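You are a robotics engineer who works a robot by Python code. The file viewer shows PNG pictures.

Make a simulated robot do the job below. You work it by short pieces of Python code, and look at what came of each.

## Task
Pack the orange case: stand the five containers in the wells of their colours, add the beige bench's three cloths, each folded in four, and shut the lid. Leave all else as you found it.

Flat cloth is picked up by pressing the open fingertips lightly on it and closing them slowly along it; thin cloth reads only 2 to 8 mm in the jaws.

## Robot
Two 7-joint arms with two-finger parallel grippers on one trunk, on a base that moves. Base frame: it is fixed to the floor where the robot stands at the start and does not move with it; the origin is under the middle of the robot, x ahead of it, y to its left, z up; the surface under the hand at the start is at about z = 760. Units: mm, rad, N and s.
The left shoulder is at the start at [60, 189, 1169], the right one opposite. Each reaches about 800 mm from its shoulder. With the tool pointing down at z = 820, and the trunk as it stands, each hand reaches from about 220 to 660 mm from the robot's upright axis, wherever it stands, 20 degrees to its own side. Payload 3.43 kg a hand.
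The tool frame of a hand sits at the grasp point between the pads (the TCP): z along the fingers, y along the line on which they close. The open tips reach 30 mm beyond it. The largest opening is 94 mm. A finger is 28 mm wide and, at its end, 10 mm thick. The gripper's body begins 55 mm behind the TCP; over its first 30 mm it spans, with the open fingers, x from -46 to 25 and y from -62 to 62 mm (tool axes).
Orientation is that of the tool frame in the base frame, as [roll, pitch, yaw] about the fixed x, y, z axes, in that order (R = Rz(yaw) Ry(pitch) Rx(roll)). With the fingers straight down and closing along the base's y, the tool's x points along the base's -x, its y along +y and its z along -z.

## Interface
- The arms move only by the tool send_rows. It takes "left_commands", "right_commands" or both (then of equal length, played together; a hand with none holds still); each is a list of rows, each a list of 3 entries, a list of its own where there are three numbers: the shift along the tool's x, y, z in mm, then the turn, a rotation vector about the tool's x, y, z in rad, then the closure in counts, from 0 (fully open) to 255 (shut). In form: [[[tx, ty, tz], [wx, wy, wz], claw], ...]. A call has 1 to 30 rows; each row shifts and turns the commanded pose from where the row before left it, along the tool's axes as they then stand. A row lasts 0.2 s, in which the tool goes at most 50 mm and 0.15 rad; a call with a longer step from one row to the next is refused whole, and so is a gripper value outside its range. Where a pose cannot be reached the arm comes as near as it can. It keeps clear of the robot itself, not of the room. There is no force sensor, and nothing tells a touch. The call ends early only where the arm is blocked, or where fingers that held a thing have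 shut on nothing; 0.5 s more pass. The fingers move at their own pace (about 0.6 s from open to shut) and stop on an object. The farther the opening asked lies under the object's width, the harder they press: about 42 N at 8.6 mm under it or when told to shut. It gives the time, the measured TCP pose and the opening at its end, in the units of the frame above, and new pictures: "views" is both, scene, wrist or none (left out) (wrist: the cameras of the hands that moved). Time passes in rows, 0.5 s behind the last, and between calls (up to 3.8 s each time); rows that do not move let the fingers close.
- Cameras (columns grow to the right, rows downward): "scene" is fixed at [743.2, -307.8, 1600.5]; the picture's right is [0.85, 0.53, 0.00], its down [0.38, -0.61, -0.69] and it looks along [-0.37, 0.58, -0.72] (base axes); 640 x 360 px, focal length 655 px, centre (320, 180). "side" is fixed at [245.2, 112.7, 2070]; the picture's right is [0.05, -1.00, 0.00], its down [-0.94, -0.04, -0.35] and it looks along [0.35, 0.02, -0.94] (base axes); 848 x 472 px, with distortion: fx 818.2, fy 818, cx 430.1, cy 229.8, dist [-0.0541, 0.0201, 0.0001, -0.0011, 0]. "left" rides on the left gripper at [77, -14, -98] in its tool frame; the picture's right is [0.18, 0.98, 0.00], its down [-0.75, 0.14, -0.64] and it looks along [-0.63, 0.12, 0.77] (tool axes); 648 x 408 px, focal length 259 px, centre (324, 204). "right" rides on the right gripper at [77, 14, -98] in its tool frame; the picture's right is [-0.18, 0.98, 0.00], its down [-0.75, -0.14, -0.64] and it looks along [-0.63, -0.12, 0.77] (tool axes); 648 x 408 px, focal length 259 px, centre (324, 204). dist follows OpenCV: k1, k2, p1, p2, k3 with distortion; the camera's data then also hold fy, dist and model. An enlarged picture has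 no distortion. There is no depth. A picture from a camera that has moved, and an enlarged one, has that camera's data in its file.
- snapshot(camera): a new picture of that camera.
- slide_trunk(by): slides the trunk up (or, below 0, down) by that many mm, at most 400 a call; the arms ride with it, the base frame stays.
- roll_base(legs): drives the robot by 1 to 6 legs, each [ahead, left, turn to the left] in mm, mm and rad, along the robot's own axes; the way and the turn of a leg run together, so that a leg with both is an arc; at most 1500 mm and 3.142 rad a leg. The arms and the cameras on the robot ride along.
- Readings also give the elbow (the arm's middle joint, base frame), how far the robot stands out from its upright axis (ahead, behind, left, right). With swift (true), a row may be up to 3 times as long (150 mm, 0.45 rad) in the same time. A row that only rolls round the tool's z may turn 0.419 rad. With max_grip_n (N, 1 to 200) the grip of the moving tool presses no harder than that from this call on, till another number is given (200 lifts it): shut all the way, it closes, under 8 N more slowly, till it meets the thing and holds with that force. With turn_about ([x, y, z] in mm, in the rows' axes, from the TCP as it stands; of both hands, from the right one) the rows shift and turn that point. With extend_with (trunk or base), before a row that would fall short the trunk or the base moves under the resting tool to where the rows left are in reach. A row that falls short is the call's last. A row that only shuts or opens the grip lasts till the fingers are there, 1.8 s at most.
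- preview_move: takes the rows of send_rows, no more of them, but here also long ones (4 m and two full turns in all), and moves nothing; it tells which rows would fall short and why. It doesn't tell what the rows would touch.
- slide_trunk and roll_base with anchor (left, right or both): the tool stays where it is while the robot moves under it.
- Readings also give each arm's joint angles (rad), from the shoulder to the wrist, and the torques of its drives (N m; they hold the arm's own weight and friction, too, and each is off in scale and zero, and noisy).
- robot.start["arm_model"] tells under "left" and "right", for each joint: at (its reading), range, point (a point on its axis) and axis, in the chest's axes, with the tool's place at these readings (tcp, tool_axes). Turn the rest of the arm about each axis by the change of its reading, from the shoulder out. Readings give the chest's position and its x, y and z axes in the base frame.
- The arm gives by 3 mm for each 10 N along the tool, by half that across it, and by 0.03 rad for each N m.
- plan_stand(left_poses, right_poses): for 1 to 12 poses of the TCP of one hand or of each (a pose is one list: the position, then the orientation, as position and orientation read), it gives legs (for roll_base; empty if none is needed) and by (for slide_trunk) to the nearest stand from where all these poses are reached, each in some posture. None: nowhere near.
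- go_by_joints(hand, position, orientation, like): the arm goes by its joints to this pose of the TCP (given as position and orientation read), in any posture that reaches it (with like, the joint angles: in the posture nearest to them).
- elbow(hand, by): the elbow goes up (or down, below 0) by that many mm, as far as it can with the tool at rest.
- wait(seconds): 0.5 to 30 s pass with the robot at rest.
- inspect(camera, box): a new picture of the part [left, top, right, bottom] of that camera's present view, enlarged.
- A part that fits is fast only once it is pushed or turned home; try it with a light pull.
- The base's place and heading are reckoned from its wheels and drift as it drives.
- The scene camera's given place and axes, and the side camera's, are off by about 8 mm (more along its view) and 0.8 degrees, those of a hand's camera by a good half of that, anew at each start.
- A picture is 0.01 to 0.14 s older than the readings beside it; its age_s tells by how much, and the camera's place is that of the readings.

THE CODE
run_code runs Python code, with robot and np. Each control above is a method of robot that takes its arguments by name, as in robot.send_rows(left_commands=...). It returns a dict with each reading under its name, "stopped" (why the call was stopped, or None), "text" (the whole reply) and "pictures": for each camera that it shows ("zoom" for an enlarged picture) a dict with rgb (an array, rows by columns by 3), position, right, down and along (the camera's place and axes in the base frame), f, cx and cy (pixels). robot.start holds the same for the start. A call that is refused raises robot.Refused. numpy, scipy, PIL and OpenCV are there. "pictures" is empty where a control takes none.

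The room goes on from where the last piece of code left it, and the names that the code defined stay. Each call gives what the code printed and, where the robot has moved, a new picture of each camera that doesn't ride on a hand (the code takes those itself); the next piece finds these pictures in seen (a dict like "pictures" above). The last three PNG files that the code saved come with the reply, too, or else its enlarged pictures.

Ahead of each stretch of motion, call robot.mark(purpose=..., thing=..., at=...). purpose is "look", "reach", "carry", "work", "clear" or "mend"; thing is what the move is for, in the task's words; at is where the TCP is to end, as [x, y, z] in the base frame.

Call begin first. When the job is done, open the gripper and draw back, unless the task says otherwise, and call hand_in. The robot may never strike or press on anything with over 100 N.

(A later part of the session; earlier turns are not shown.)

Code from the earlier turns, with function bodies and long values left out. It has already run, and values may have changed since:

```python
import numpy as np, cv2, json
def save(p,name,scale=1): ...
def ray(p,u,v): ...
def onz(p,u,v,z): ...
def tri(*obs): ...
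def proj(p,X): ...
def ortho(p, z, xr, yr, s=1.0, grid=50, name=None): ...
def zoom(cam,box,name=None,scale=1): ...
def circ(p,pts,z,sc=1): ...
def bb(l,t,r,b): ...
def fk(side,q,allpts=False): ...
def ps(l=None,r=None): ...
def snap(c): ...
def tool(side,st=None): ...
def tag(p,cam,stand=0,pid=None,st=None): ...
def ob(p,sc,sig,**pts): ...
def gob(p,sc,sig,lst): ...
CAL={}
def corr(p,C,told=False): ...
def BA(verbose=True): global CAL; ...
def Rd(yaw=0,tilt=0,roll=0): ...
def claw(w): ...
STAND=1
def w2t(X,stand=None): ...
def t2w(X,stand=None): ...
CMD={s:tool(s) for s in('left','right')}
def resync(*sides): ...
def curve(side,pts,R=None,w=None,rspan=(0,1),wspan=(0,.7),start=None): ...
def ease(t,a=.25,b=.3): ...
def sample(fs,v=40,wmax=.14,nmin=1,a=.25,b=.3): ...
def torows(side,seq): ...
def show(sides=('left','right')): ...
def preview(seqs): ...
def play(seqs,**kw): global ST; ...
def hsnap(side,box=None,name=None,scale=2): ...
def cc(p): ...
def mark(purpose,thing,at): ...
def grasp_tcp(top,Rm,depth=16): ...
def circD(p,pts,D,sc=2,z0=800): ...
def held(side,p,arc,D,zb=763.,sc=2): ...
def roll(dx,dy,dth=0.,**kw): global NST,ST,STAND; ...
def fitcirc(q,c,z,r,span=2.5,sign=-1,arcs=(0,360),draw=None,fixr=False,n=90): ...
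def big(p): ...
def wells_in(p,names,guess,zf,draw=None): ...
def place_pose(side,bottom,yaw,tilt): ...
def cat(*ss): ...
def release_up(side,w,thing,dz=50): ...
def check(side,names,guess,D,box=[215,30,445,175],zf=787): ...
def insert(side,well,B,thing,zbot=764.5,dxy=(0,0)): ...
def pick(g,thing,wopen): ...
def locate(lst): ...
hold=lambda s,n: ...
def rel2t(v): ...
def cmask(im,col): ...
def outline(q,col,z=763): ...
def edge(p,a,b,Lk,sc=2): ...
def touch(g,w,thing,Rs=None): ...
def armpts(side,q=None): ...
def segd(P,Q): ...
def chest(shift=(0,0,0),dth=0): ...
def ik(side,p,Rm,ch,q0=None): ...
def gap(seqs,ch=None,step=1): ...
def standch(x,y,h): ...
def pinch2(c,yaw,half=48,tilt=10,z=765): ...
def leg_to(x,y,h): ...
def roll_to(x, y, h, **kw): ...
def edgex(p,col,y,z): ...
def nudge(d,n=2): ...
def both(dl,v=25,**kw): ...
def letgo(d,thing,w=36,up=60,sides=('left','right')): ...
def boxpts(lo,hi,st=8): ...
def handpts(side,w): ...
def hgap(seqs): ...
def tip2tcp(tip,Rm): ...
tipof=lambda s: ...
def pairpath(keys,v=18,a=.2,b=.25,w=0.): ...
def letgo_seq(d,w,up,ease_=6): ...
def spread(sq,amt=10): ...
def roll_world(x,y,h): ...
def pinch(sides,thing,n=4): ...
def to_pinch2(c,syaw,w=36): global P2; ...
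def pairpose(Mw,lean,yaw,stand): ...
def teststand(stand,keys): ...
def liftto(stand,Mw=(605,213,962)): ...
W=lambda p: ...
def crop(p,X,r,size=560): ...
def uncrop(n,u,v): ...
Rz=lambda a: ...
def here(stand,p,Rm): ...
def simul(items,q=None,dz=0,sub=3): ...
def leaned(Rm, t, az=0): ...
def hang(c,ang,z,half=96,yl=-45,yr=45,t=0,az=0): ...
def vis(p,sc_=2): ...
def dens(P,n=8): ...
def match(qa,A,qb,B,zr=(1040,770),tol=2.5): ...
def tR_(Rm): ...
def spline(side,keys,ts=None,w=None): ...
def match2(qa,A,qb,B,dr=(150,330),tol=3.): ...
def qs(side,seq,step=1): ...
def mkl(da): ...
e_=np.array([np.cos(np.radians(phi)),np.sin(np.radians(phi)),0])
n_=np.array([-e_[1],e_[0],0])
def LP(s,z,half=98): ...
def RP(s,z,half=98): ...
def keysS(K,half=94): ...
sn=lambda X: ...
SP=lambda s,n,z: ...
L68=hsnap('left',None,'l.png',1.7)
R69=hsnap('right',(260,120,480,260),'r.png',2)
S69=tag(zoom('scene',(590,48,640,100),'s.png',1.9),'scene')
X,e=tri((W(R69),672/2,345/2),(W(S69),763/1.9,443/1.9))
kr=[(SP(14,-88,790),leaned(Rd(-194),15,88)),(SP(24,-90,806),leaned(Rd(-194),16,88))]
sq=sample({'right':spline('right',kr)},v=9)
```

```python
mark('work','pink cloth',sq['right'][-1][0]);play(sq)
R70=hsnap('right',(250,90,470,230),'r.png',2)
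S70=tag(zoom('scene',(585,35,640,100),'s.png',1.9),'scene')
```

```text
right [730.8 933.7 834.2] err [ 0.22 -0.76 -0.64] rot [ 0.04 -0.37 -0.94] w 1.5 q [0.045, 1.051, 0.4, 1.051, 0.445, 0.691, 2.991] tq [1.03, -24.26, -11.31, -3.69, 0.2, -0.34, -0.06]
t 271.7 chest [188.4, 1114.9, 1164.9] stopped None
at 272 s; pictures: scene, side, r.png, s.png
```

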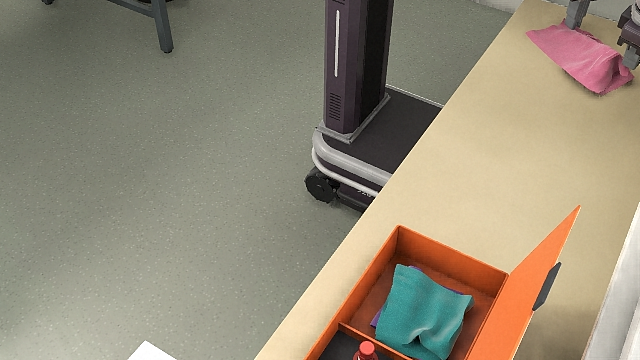

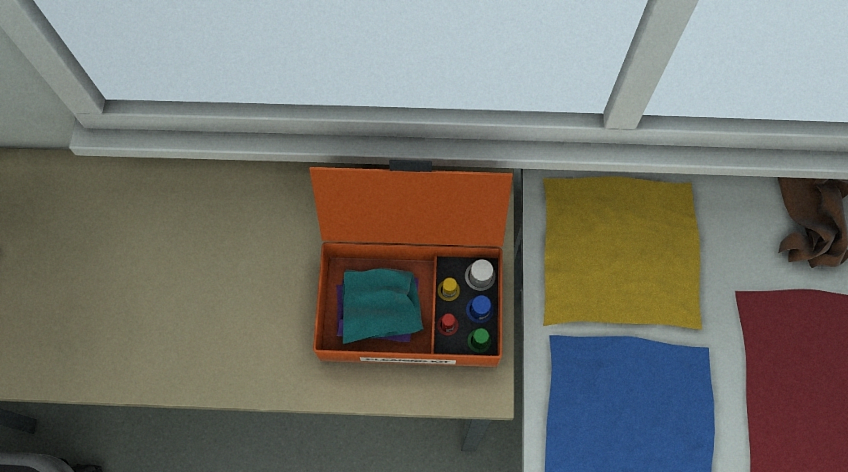

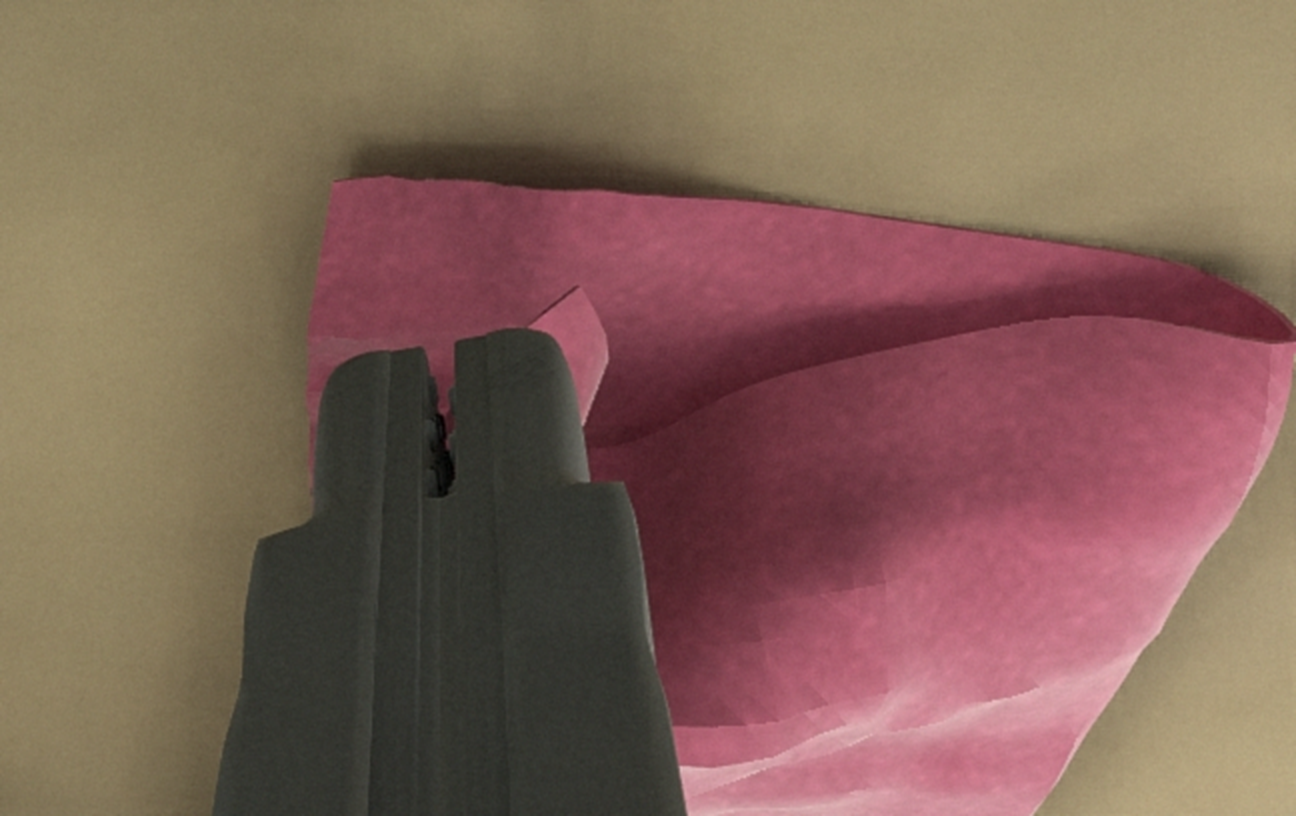

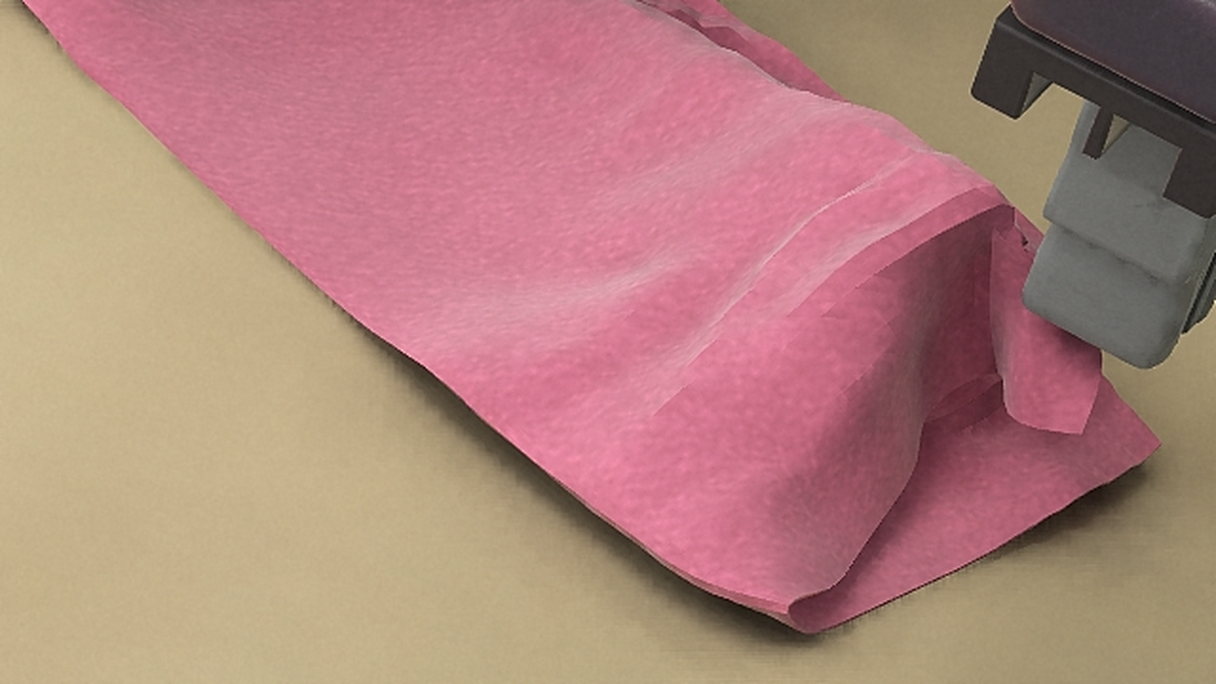

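```python
et=tR_(np.eye(3))@e_;nt=tR_(np.eye(3))@n_
pL,RLc=CMD['left']
sl=[(pL+et*a+nt*b+(0,0,h),RLc,w) for a,b,h,w in[(1,0,-2,0),(4,0,-4,10),(10,0,-4,18),(17,0,-2,22),(22,1,4,24),(24,4,16,26),(23,12,36,28),(18,24,58,30),(10,38,74,32),(4,48,82,34),(0,52,84,34)]]
def byheld(H,Rm): return (H+14*Rm[:,0],Rm)
R0w=Rz(CAL['st_%s'%STAND][2])@CMD['right'][1];H0=t2w(tipof('right'))-14*R0w[:,0];print('held point',sn(H0))
kr=[byheld(SP(30,-77,807),leaned(Rd(-197,-20),16,80)),byheld(SP(38,-77,801),leaned(Rd(-203,-40),13,70)),byheld(SP(44,-71,786),leaned(Rd(-205,-44),11,66)),byheld(SP(46,-64,770),leaned(Rd(-205,-44),10,66))]
sr=sample({'right':spline('right',kr,[0,.28,.56,.8,1])},v=8,wmax=.085,a=.2,b=.3)['right']
sq={'left':sl,'right':hold('right',7)+sr}
gap(sq,step=2);hgap(sq);preview(sq);print(qs('right',sr,2)[:,4:].round(2).tolist())
```

```text
held point [ 20.5 -76.5 806.8]
arm gap 216 222 229 231 226 221 206 181 154 131 111 100 94 91 89 89 89 q [-0.56, 0.5, 0.64, 1.68, 0.0, 0.33, -0.06] [-0.33, 0.6, 1.6, 0.5, 1.06, -0.47, 2.82]
hand gap 110 111 113 116 119 123 129 139 150 154 150 142 133 118 101 84 67 51 37 25 15 8 5 3 1 3 3 2 2 1 1 1
case gap 532 532 532 532 532 532 532 533 536 539 545 552 561 564 568 574 581 587 594 600 605 610 614 617 620 622 624 625 626 627 627 627
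32 rows: every row is in reach
[[0.46, 0.67, 2.99], [0.52, 0.55, 2.94], [0.68, 0.37, 2.81], [0.89, 0.21, 2.65], [0.99, 0.06, 2.63], [0.98, -0.11, 2.73], [0.98, -0.28, 2.8], [1.01, -0.38, 2.82], [1.04, -0.43, 2.82], [1.06, -0.45, 2.81], [1.06, -0.46, 2.81], [1.07, -0.46, 2.82], [1.07, -0.47, 2.82]]
at 272 s; pictures: scene, side
```

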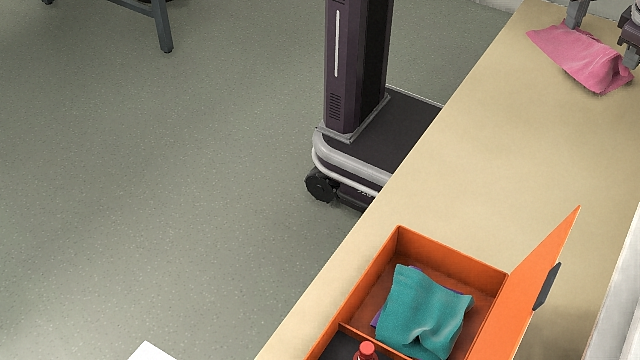

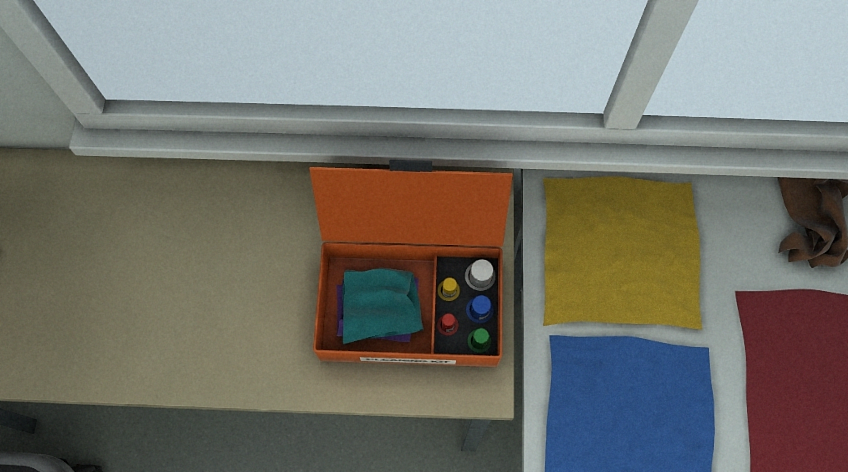

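```python
sl=[(pL+et*a+(0,0,h),RLc,w) for a,h,w in[(1,-2,0),(4,-4,10),(10,-4,18),(17,-2,22),(24,4,24)]]
sl+=sample({'left':curve('left',[pL+et*34+(0,0,30),pL+et*70+nt*5+(0,0,70),pL+et*120+nt*0+(0,0,80)],tR_(Rd(-80,0)),36,rspan=(.25,1),start=sl[-1])},v=22,a=.1)['left']
kr=[byheld(SP(30,-77,807),leaned(Rd(-197,-17),16,80)),byheld(SP(38,-78,802),leaned(Rd(-202,-34),13,70)),byheld(SP(44,-71,786),leaned(Rd(-204,-38),11,66)),byheld(SP(46,-63,770),leaned(Rd(-204,-38),10,66))]
sr=sample({'right':spline('right',kr,[0,.28,.56,.8,1])},v=8,wmax=.1,a=.2,b=.3)['right']
sq={'left':sl,'right':hold('right',8)+sr}
gap(sq,step=2);hgap(sq);preview(sq);print(qs('right',sr,2)[:,2:].round(2).tolist())
```

```text
arm gap 216 222 229 236 246 257 258 239 216 201 193 191 191 191 q [-0.26, 0.67, 0.54, 1.44, 0.0, 0.49, -1.14] [-0.28, 0.59, 1.45, 0.68, 1.0, -0.36, 2.84]
hand gap 110 111 113 116 119 120 123 129 135 142 146 149 149 145 135 127 118 108 100 94 90 88 86 85 85 85
case gap 532 532 532 532 532 532 532 532 534 538 544 554 562 567 574 583 590 597 603 608 612 615 617 618 619 620
26 rows: every row is in reach
[[0.41, 1.07, 0.46, 0.66, 2.98], [0.51, 1.15, 0.57, 0.48, 2.9], [0.79, 1.11, 0.8, 0.26, 2.73], [1.24, 0.86, 0.93, 0.07, 2.7], [1.46, 0.72, 0.91, -0.14, 2.81], [1.48, 0.7, 0.95, -0.27, 2.84], [1.47, 0.7, 0.98, -0.33, 2.84], [1.45, 0.69, 1.0, -0.35, 2.84], [1.45, 0.68, 1.0, -0.36, 2.84]]
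at 272 s; pictures: scene, side
```

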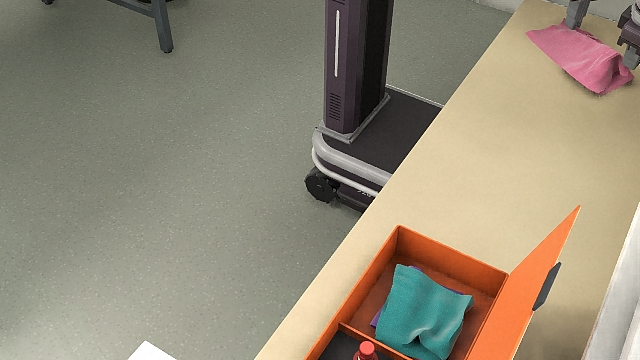

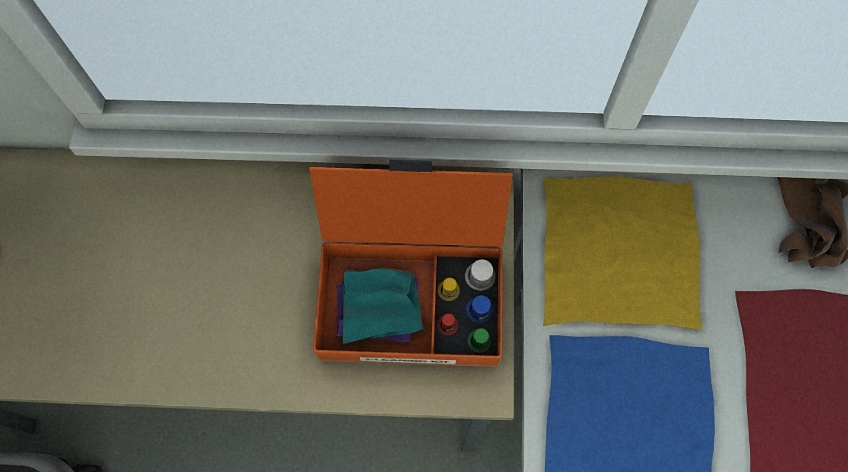

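```python
sr=sample({'right':spline('right',kr[:2])},v=8,wmax=.09,a=.3,b=.35)['right']
sq={'left':sl,'right':hold('right',8)+sr};preview(sq)
mark('work','pink cloth',sr[-1][0]);play(sq)
R71=hsnap('right',(230,70,470,230),'r.png',2);L71=hsnap('left',None,'l.png',1.8)
S71=tag(zoom('scene',(560,20,640,100),'s.png',1.9),'scene')
```

```text
19 rows: every row is in reach
left [ 653.5 1172.8  885. ] err [-1.17 -1.49 -1.  ] rot [-0.07  0.59 -1.72] w 34.5 q [-0.264, 0.668, 0.539, 1.449, -0.002, 0.485, -1.134] tq [0.46, -11.64, -8.35, -2.24, -0.05, 0.08, -0.05]
right [722.  954.8 834.2] err [ 1.33 -1.49  0.3 ] rot [ 4.28  2.53 -4.2 ] w 1.5 q [-0.169, 0.417, 1.585, 0.576, 1.243, -0.14, 2.492] tq [0.26, -16.53, -9.76, -3.61, -0.08, -0.29, -0.01]
t 276.5 chest [188.3, 1115.8, 1164.8] stopped None
at 277 s; pictures: scene, side, r.png, l.png, s.png
```

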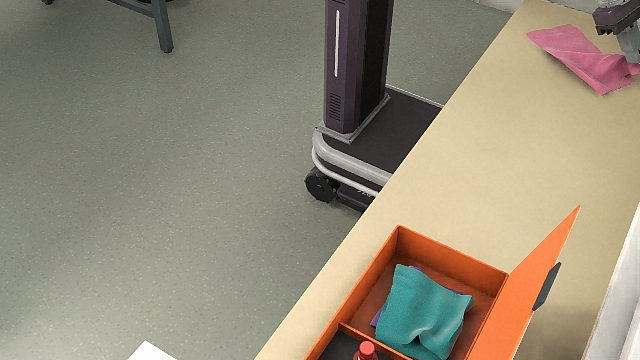

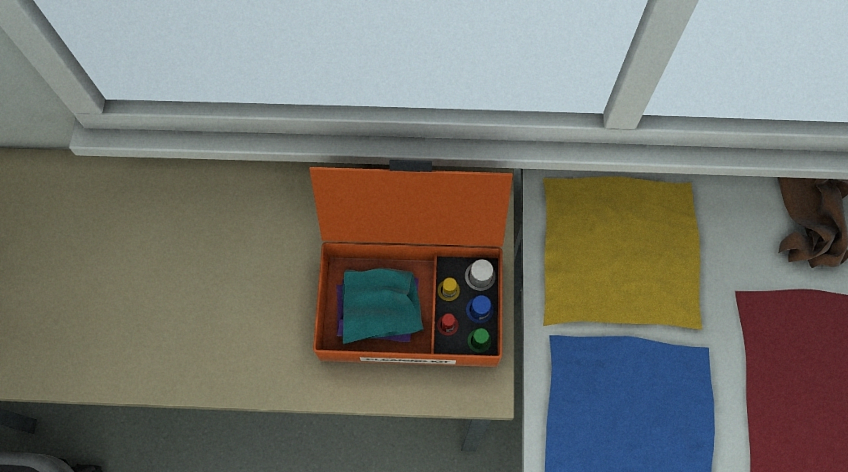

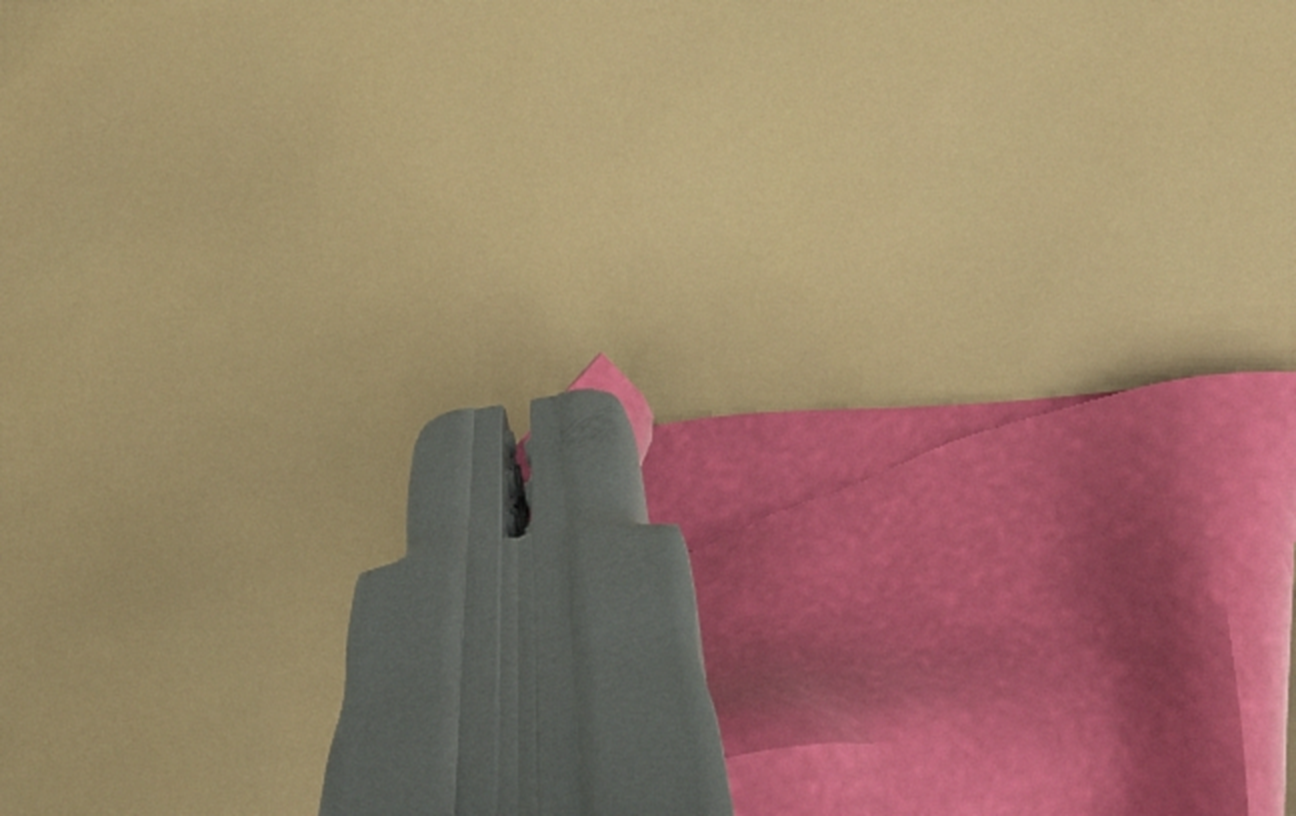

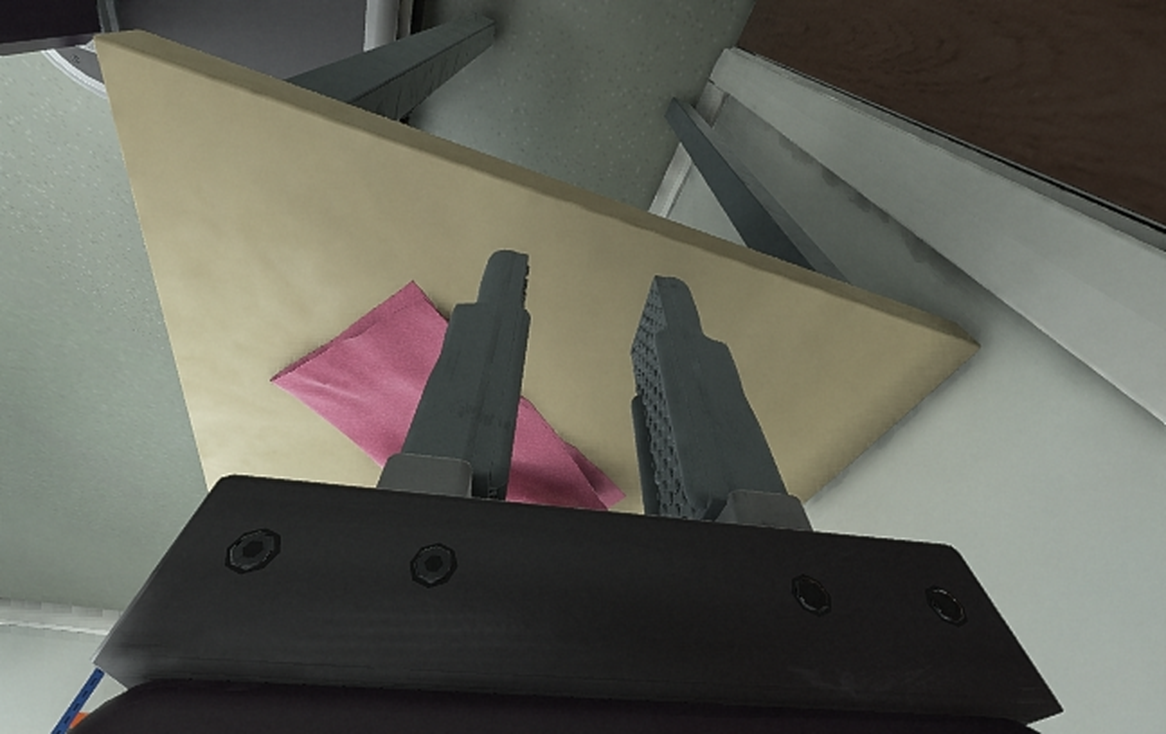

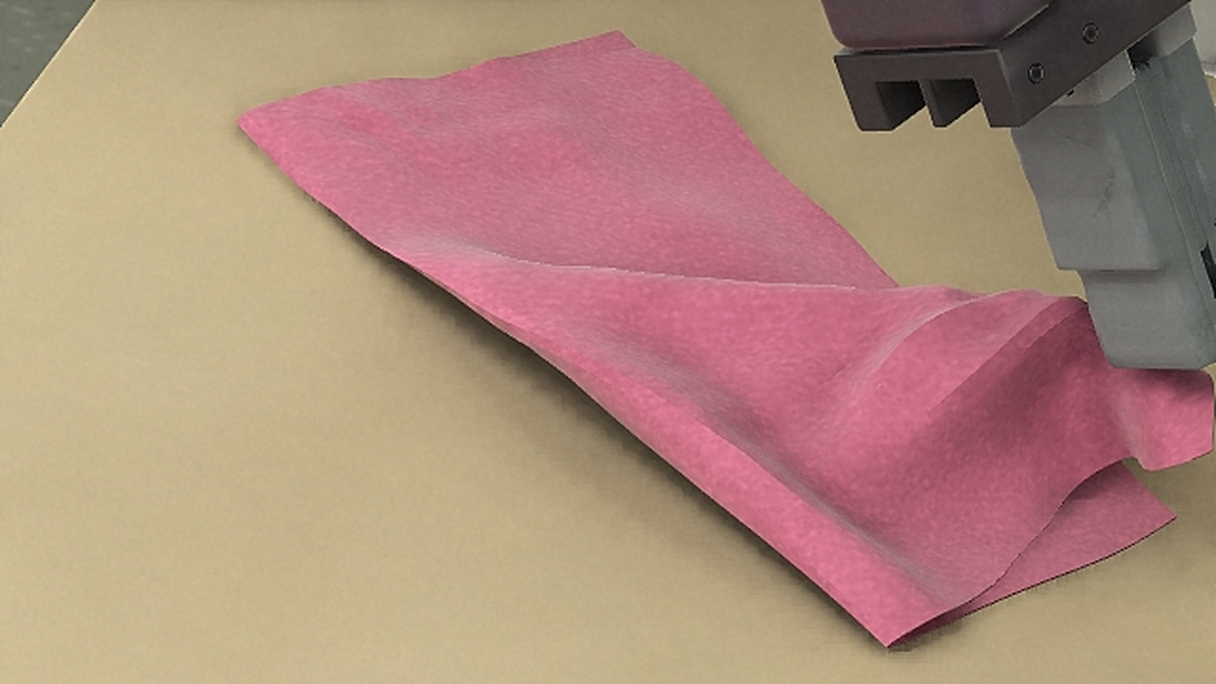

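```python
X,e=tri((W(R71),602/2,353/2),(W(S71),1212/1.9,452/1.9));print('k1',sn(X),e)
print('k4',sn(onz(W(S71),1176/1.9,517/1.9,762)),sn(onz(W(L71),626/1.8,497/1.8,762)),'crease right',sn(onz(W(S71),888/1.9,648/1.9,761)),'crease left',sn(onz(W(S71),237/1.9,121/1.9,764)),'k2/k3',sn(onz(W(S71),620/1.9,31/1.9,763)),sn(onz(W(L71),412/1.8,281/1.8,763)))
kr2=[byheld(SP(43,-74,788),leaned(Rd(-204,-38),11,66)),byheld(SP(45,-66,771),leaned(Rd(-204,-38),10,66))]
sq=sample({'right':spline('right',kr2)},v=7,wmax=.09,a=.3,b=.35);preview(sq);hgap(sq)
```

```text
k1 [  32.9 -112.4  790.7] [0.8, 0.8]
k4 [  44.6 -105.2  762. ] [ 52.2 -99.9 762. ] crease right [ -53.5 -106.   761. ] crease left [-41.8 132.6 764. ] k2/k3 [ 78.6 115.3 763. ] [ 87.8 121.2 763. ]
8 rows: every row is in reach
hand gap 110 103 96 91 88 87 86 86
case gap 595 600 605 610 613 615 617 617
at 277 s; pictures: scene, side
```

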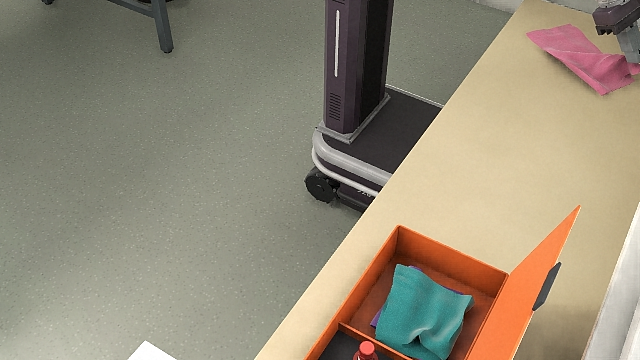

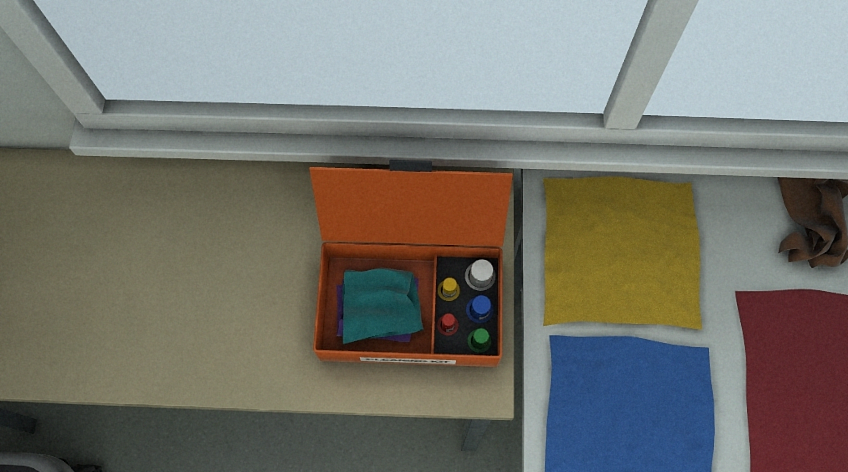

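```python
Rf=leaned(Rd(-203,-35),11,68)
sr=sample({'right':spline('right',[byheld(SP(36,-75,786),Rf),byheld(SP(35,-72,771),Rf)])},v=7,a=.3,b=.35)['right']
p1,R1_=sr[-1][:2]
sr+=[(p1+et*a+(0,0,h),R1_,w) for a,h,w in[(1,0,0),(3,0,10),(8,0,18),(13,2,22),(17,8,22),(19,22,22),(19,42,22),(17,56,22),(15,60,22)]]
sq={'right':sr};preview(sq);hgap(sq)
mark('clear','pink cloth',sr[-1][0]);play(sq)
R72=hsnap('right',None,'r.png',1.8);L72=hsnap('left',(130,130,400,300),'l.png',1.8)
S72=tag(zoom('scene',(520,15,640,100),'s.png',1.9),'scene')
```

```text
16 rows: every row is in reach
hand gap 111 107 104 103 103 104 104 103 101 96 91 87 85 87 91 94
case gap 594 596 598 599 600 599 599 600 602 606 611 614 616 616 615 613
right [723.1 969.7 863.4] err [ 1.62 -1.44  0.38] rot [ 0.94 -3.32 -4.  ] w 22.5 q [-0.234, 0.367, 1.429, 0.813, 1.262, -0.229, 2.522] tq [0.08, -16.0, -10.52, -3.17, -0.04, -0.35, -0.07]
t 280.1 chest [188.4, 1115.8, 1165.3] stopped None
at 280 s; pictures: scene, side, r.png, l.png, s.png
```

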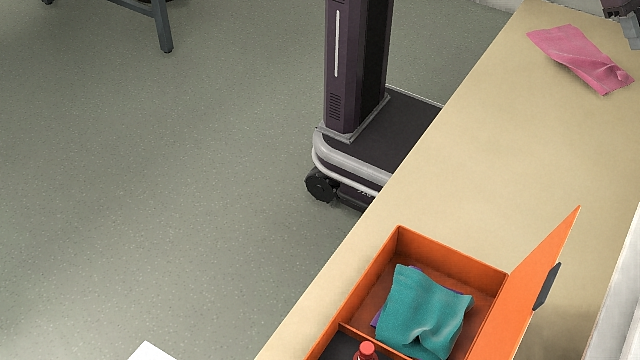

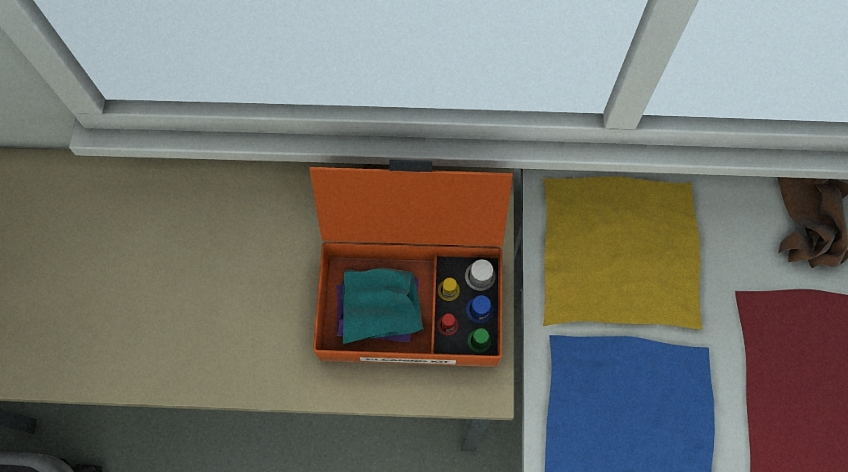

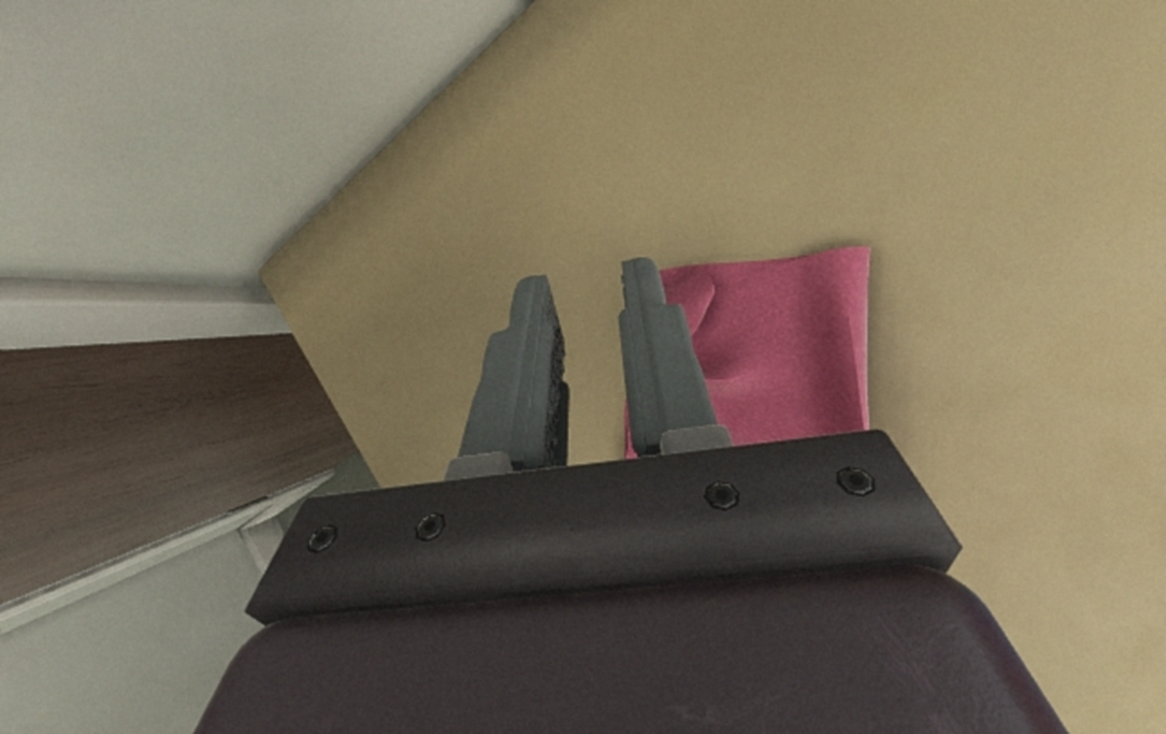

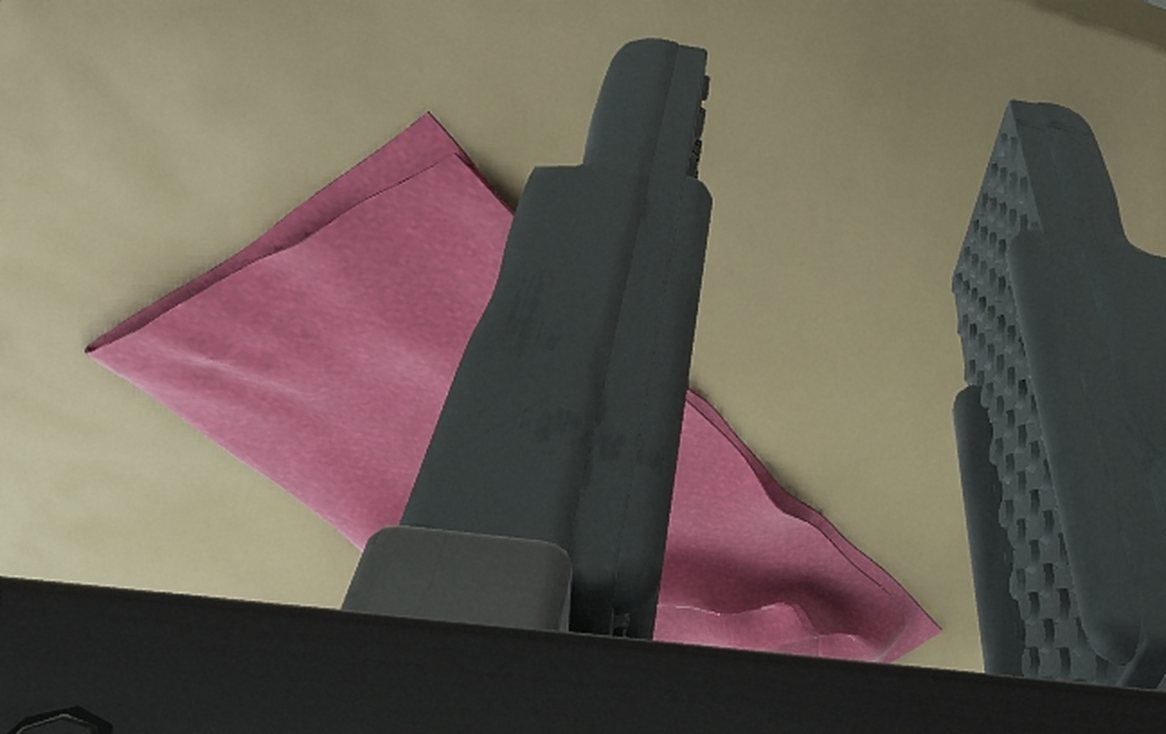

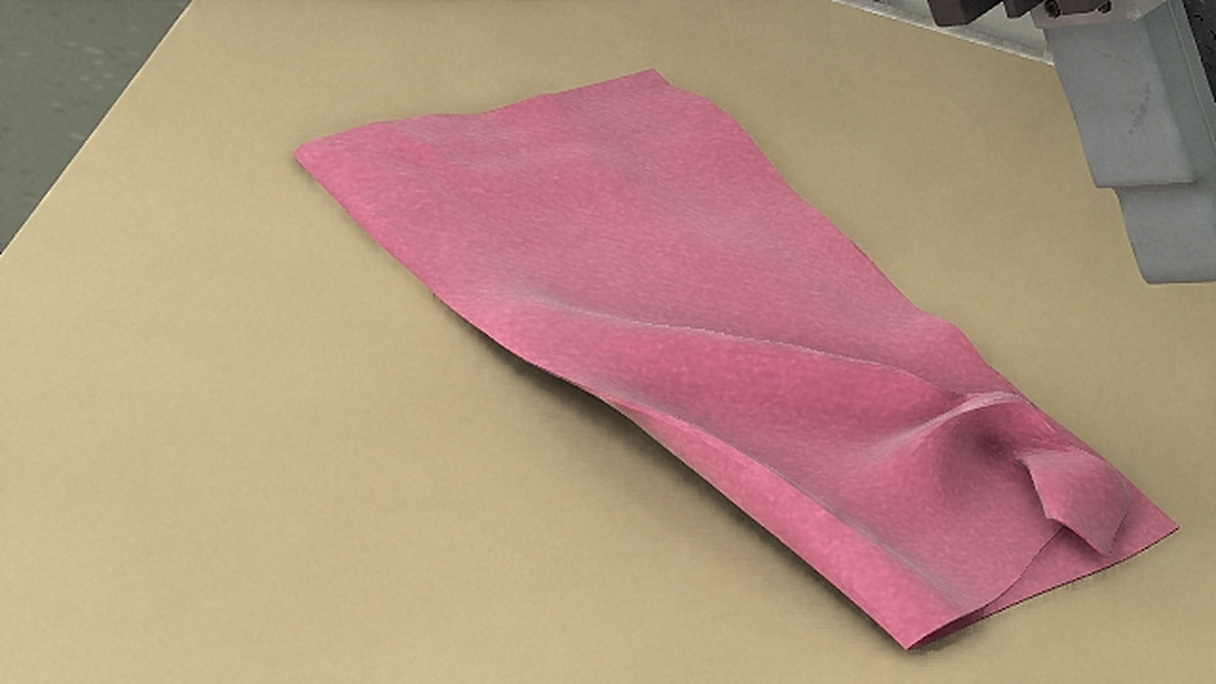

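```python
O=outline(W(S72),'pink',766);On=np.array([sn(x) for x in O])
for n0 in(-90,-50,-10,10,30,70,100):
    m=abs(On[:,1]-n0)<3;print(n0,On[m,0].min(),On[m,0].max())
print('L: k3',sn(onz(W(L72),429/1.8,112/1.8,762)),'k2',sn(onz(W(L72),457/1.8,153/1.8,764)),'crease',sn(onz(W(L72),86/1.8,350/1.8,764)),'k4',sn(onz(W(L72),942/1.8,630/1.8,762)),'open',sn(onz(W(L72),690/1.8,390/1.8,763)))
cW=SP(12,11,762);syw=-33.
e2=Rz(np.radians(syw))@[0,1,0];RL2=Rd(syw-90,8);RR2=Rd(syw+90,11)
hl=cW+e2*42+(0,0,42);hr=cW-e2*44+(0,0,42)
fl=spline('left',[((655,1120,850),Rd(-100,3)),((652,1070,830),Rd(-116,6)),(hl,RL2)],[0,.4,.75,1],w=36)
fr=spline('right',[((690,955,845),leaned(Rd(-170,-12),6,70)),((655,925,850),Rd(-120,0)),((620,905,850),Rd(-70,0)),((595,905,845),Rd(-20,3)),((585,920,828),Rd(25,8)),(hr,RR2)],w=36)
sq=sample({'left':fl,'right':fr},v=25,wmax=.148,a=.1,b=.15)
gap(sq,step=3);hgap(sq);preview(sq);print(qs('right',sq['right'],3)[:,2:].round(2).tolist())
```

```text
-90 -56.8 42.1
-50 -53.3 46.0
-10 -48.9 53.0
10 -49.1 56.3
30 -56.3 61.2
70 -55.2 71.1
100 -51.0 73.5
L: k3 [ 87.7 121.  762. ] k2 [ 85.2 111.4 764. ] crease [-29.7 138.2 764. ] k4 [ 53.  -99.4 762. ] open [ 70.6  28.5 763. ]
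arm gap 190 208 223 225 217 210 213 214 207 202 197 190 176 155 142 140 q [-0.49, 1.07, 0.38, 1.02, 0.22, 0.7, -1.83] [-0.02, 0.35, 1.27, 1.12, 0.51, 0.33, -1.45]
hand gap 95 98 102 108 113 117 122 122 119 116 114 114 114 98 81 68 61 60 59 60 63 67 77 89 103 102 102 102 97 92 88 84 81 78 76 69 61 53 45 38 33 29 26 24
case gap 612 610 608 605 604 598 588 581 576 574 573 573 573 574 575 571 568 565 563 562 559 558 559 560 559 558 557 558 560 562 564 563 562 562 563 564 558 554 551 549 548 548 548 548
44 rows: every row is in reach
[[1.41, 0.84, 1.26, -0.21, 2.5], [1.14, 1.07, 1.17, -0.04, 2.35], [0.73, 1.32, 0.65, 0.17, 2.53], [0.62, 1.29, 0.29, 0.4, 2.52], [0.58, 1.27, 0.08, 0.54, 2.31], [0.59, 1.31, -0.03, 0.55, 2.0], [0.62, 1.37, -0.03, 0.5, 1.58], [0.66, 1.43, 0.0, 0.45, 1.14], [0.69, 1.49, -0.02, 0.39, 0.77], [0.72, 1.54, -0.06, 0.31, 0.42], [0.76, 1.58, 0.01, 0.21, -0.02], [0.96, 1.47, 0.25, 0.19, -0.61], [1.15, 1.3, 0.41, 0.24, -1.05], [1.24, 1.18, 0.49, 0.3, -1.32], [1.27, 1.12, 0.51, 0.32, -1.44]]
at 280 s; pictures: scene, side
```

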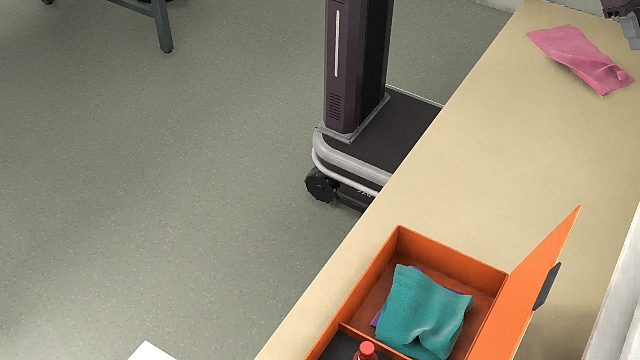

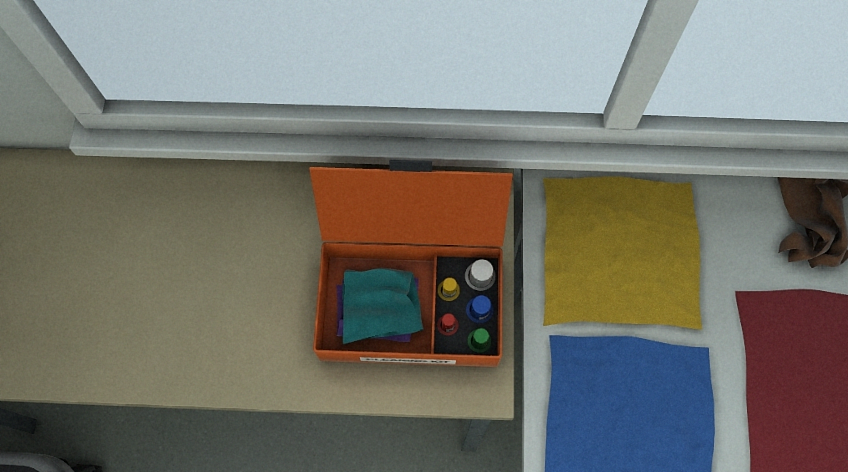

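```python
mark('reach','pink cloth',sq['right'][-1][0]-(0,0,42));play(sq)
R73=hsnap('right',None,'r.png',2);L73=hsnap('left',None,'l.png',2)
S73=tag(zoom('scene',(520,15,640,100),'s.png',1.6),'scene')
```

```text
left [ 664.5 1019.9  832.3] err [-1.21 -1.91 -1.41] rot [ 6.64 -0.44 -3.71] w 34.5 q [-0.499, 1.07, 0.379, 1.023, 0.208, 0.695, -1.817] tq [0.63, -14.13, -9.01, -3.01, 0.01, 0.08, -0.04]
right [610.6 942.  833. ] err [ 1.28 -2.24 -0.45] rot [ 6.13 -0.1  -0.94] w 34.5 q [-0.009, 0.438, 1.11, 1.255, 0.63, 0.283, -1.583] tq [-0.14, -15.6, -9.36, -2.41, 0.12, 0.01, 0.02]
t 289.7 chest [188.3, 1115.0, 1165.5] stopped None
at 290 s; pictures: scene, side, r.png, l.png, s.png
```

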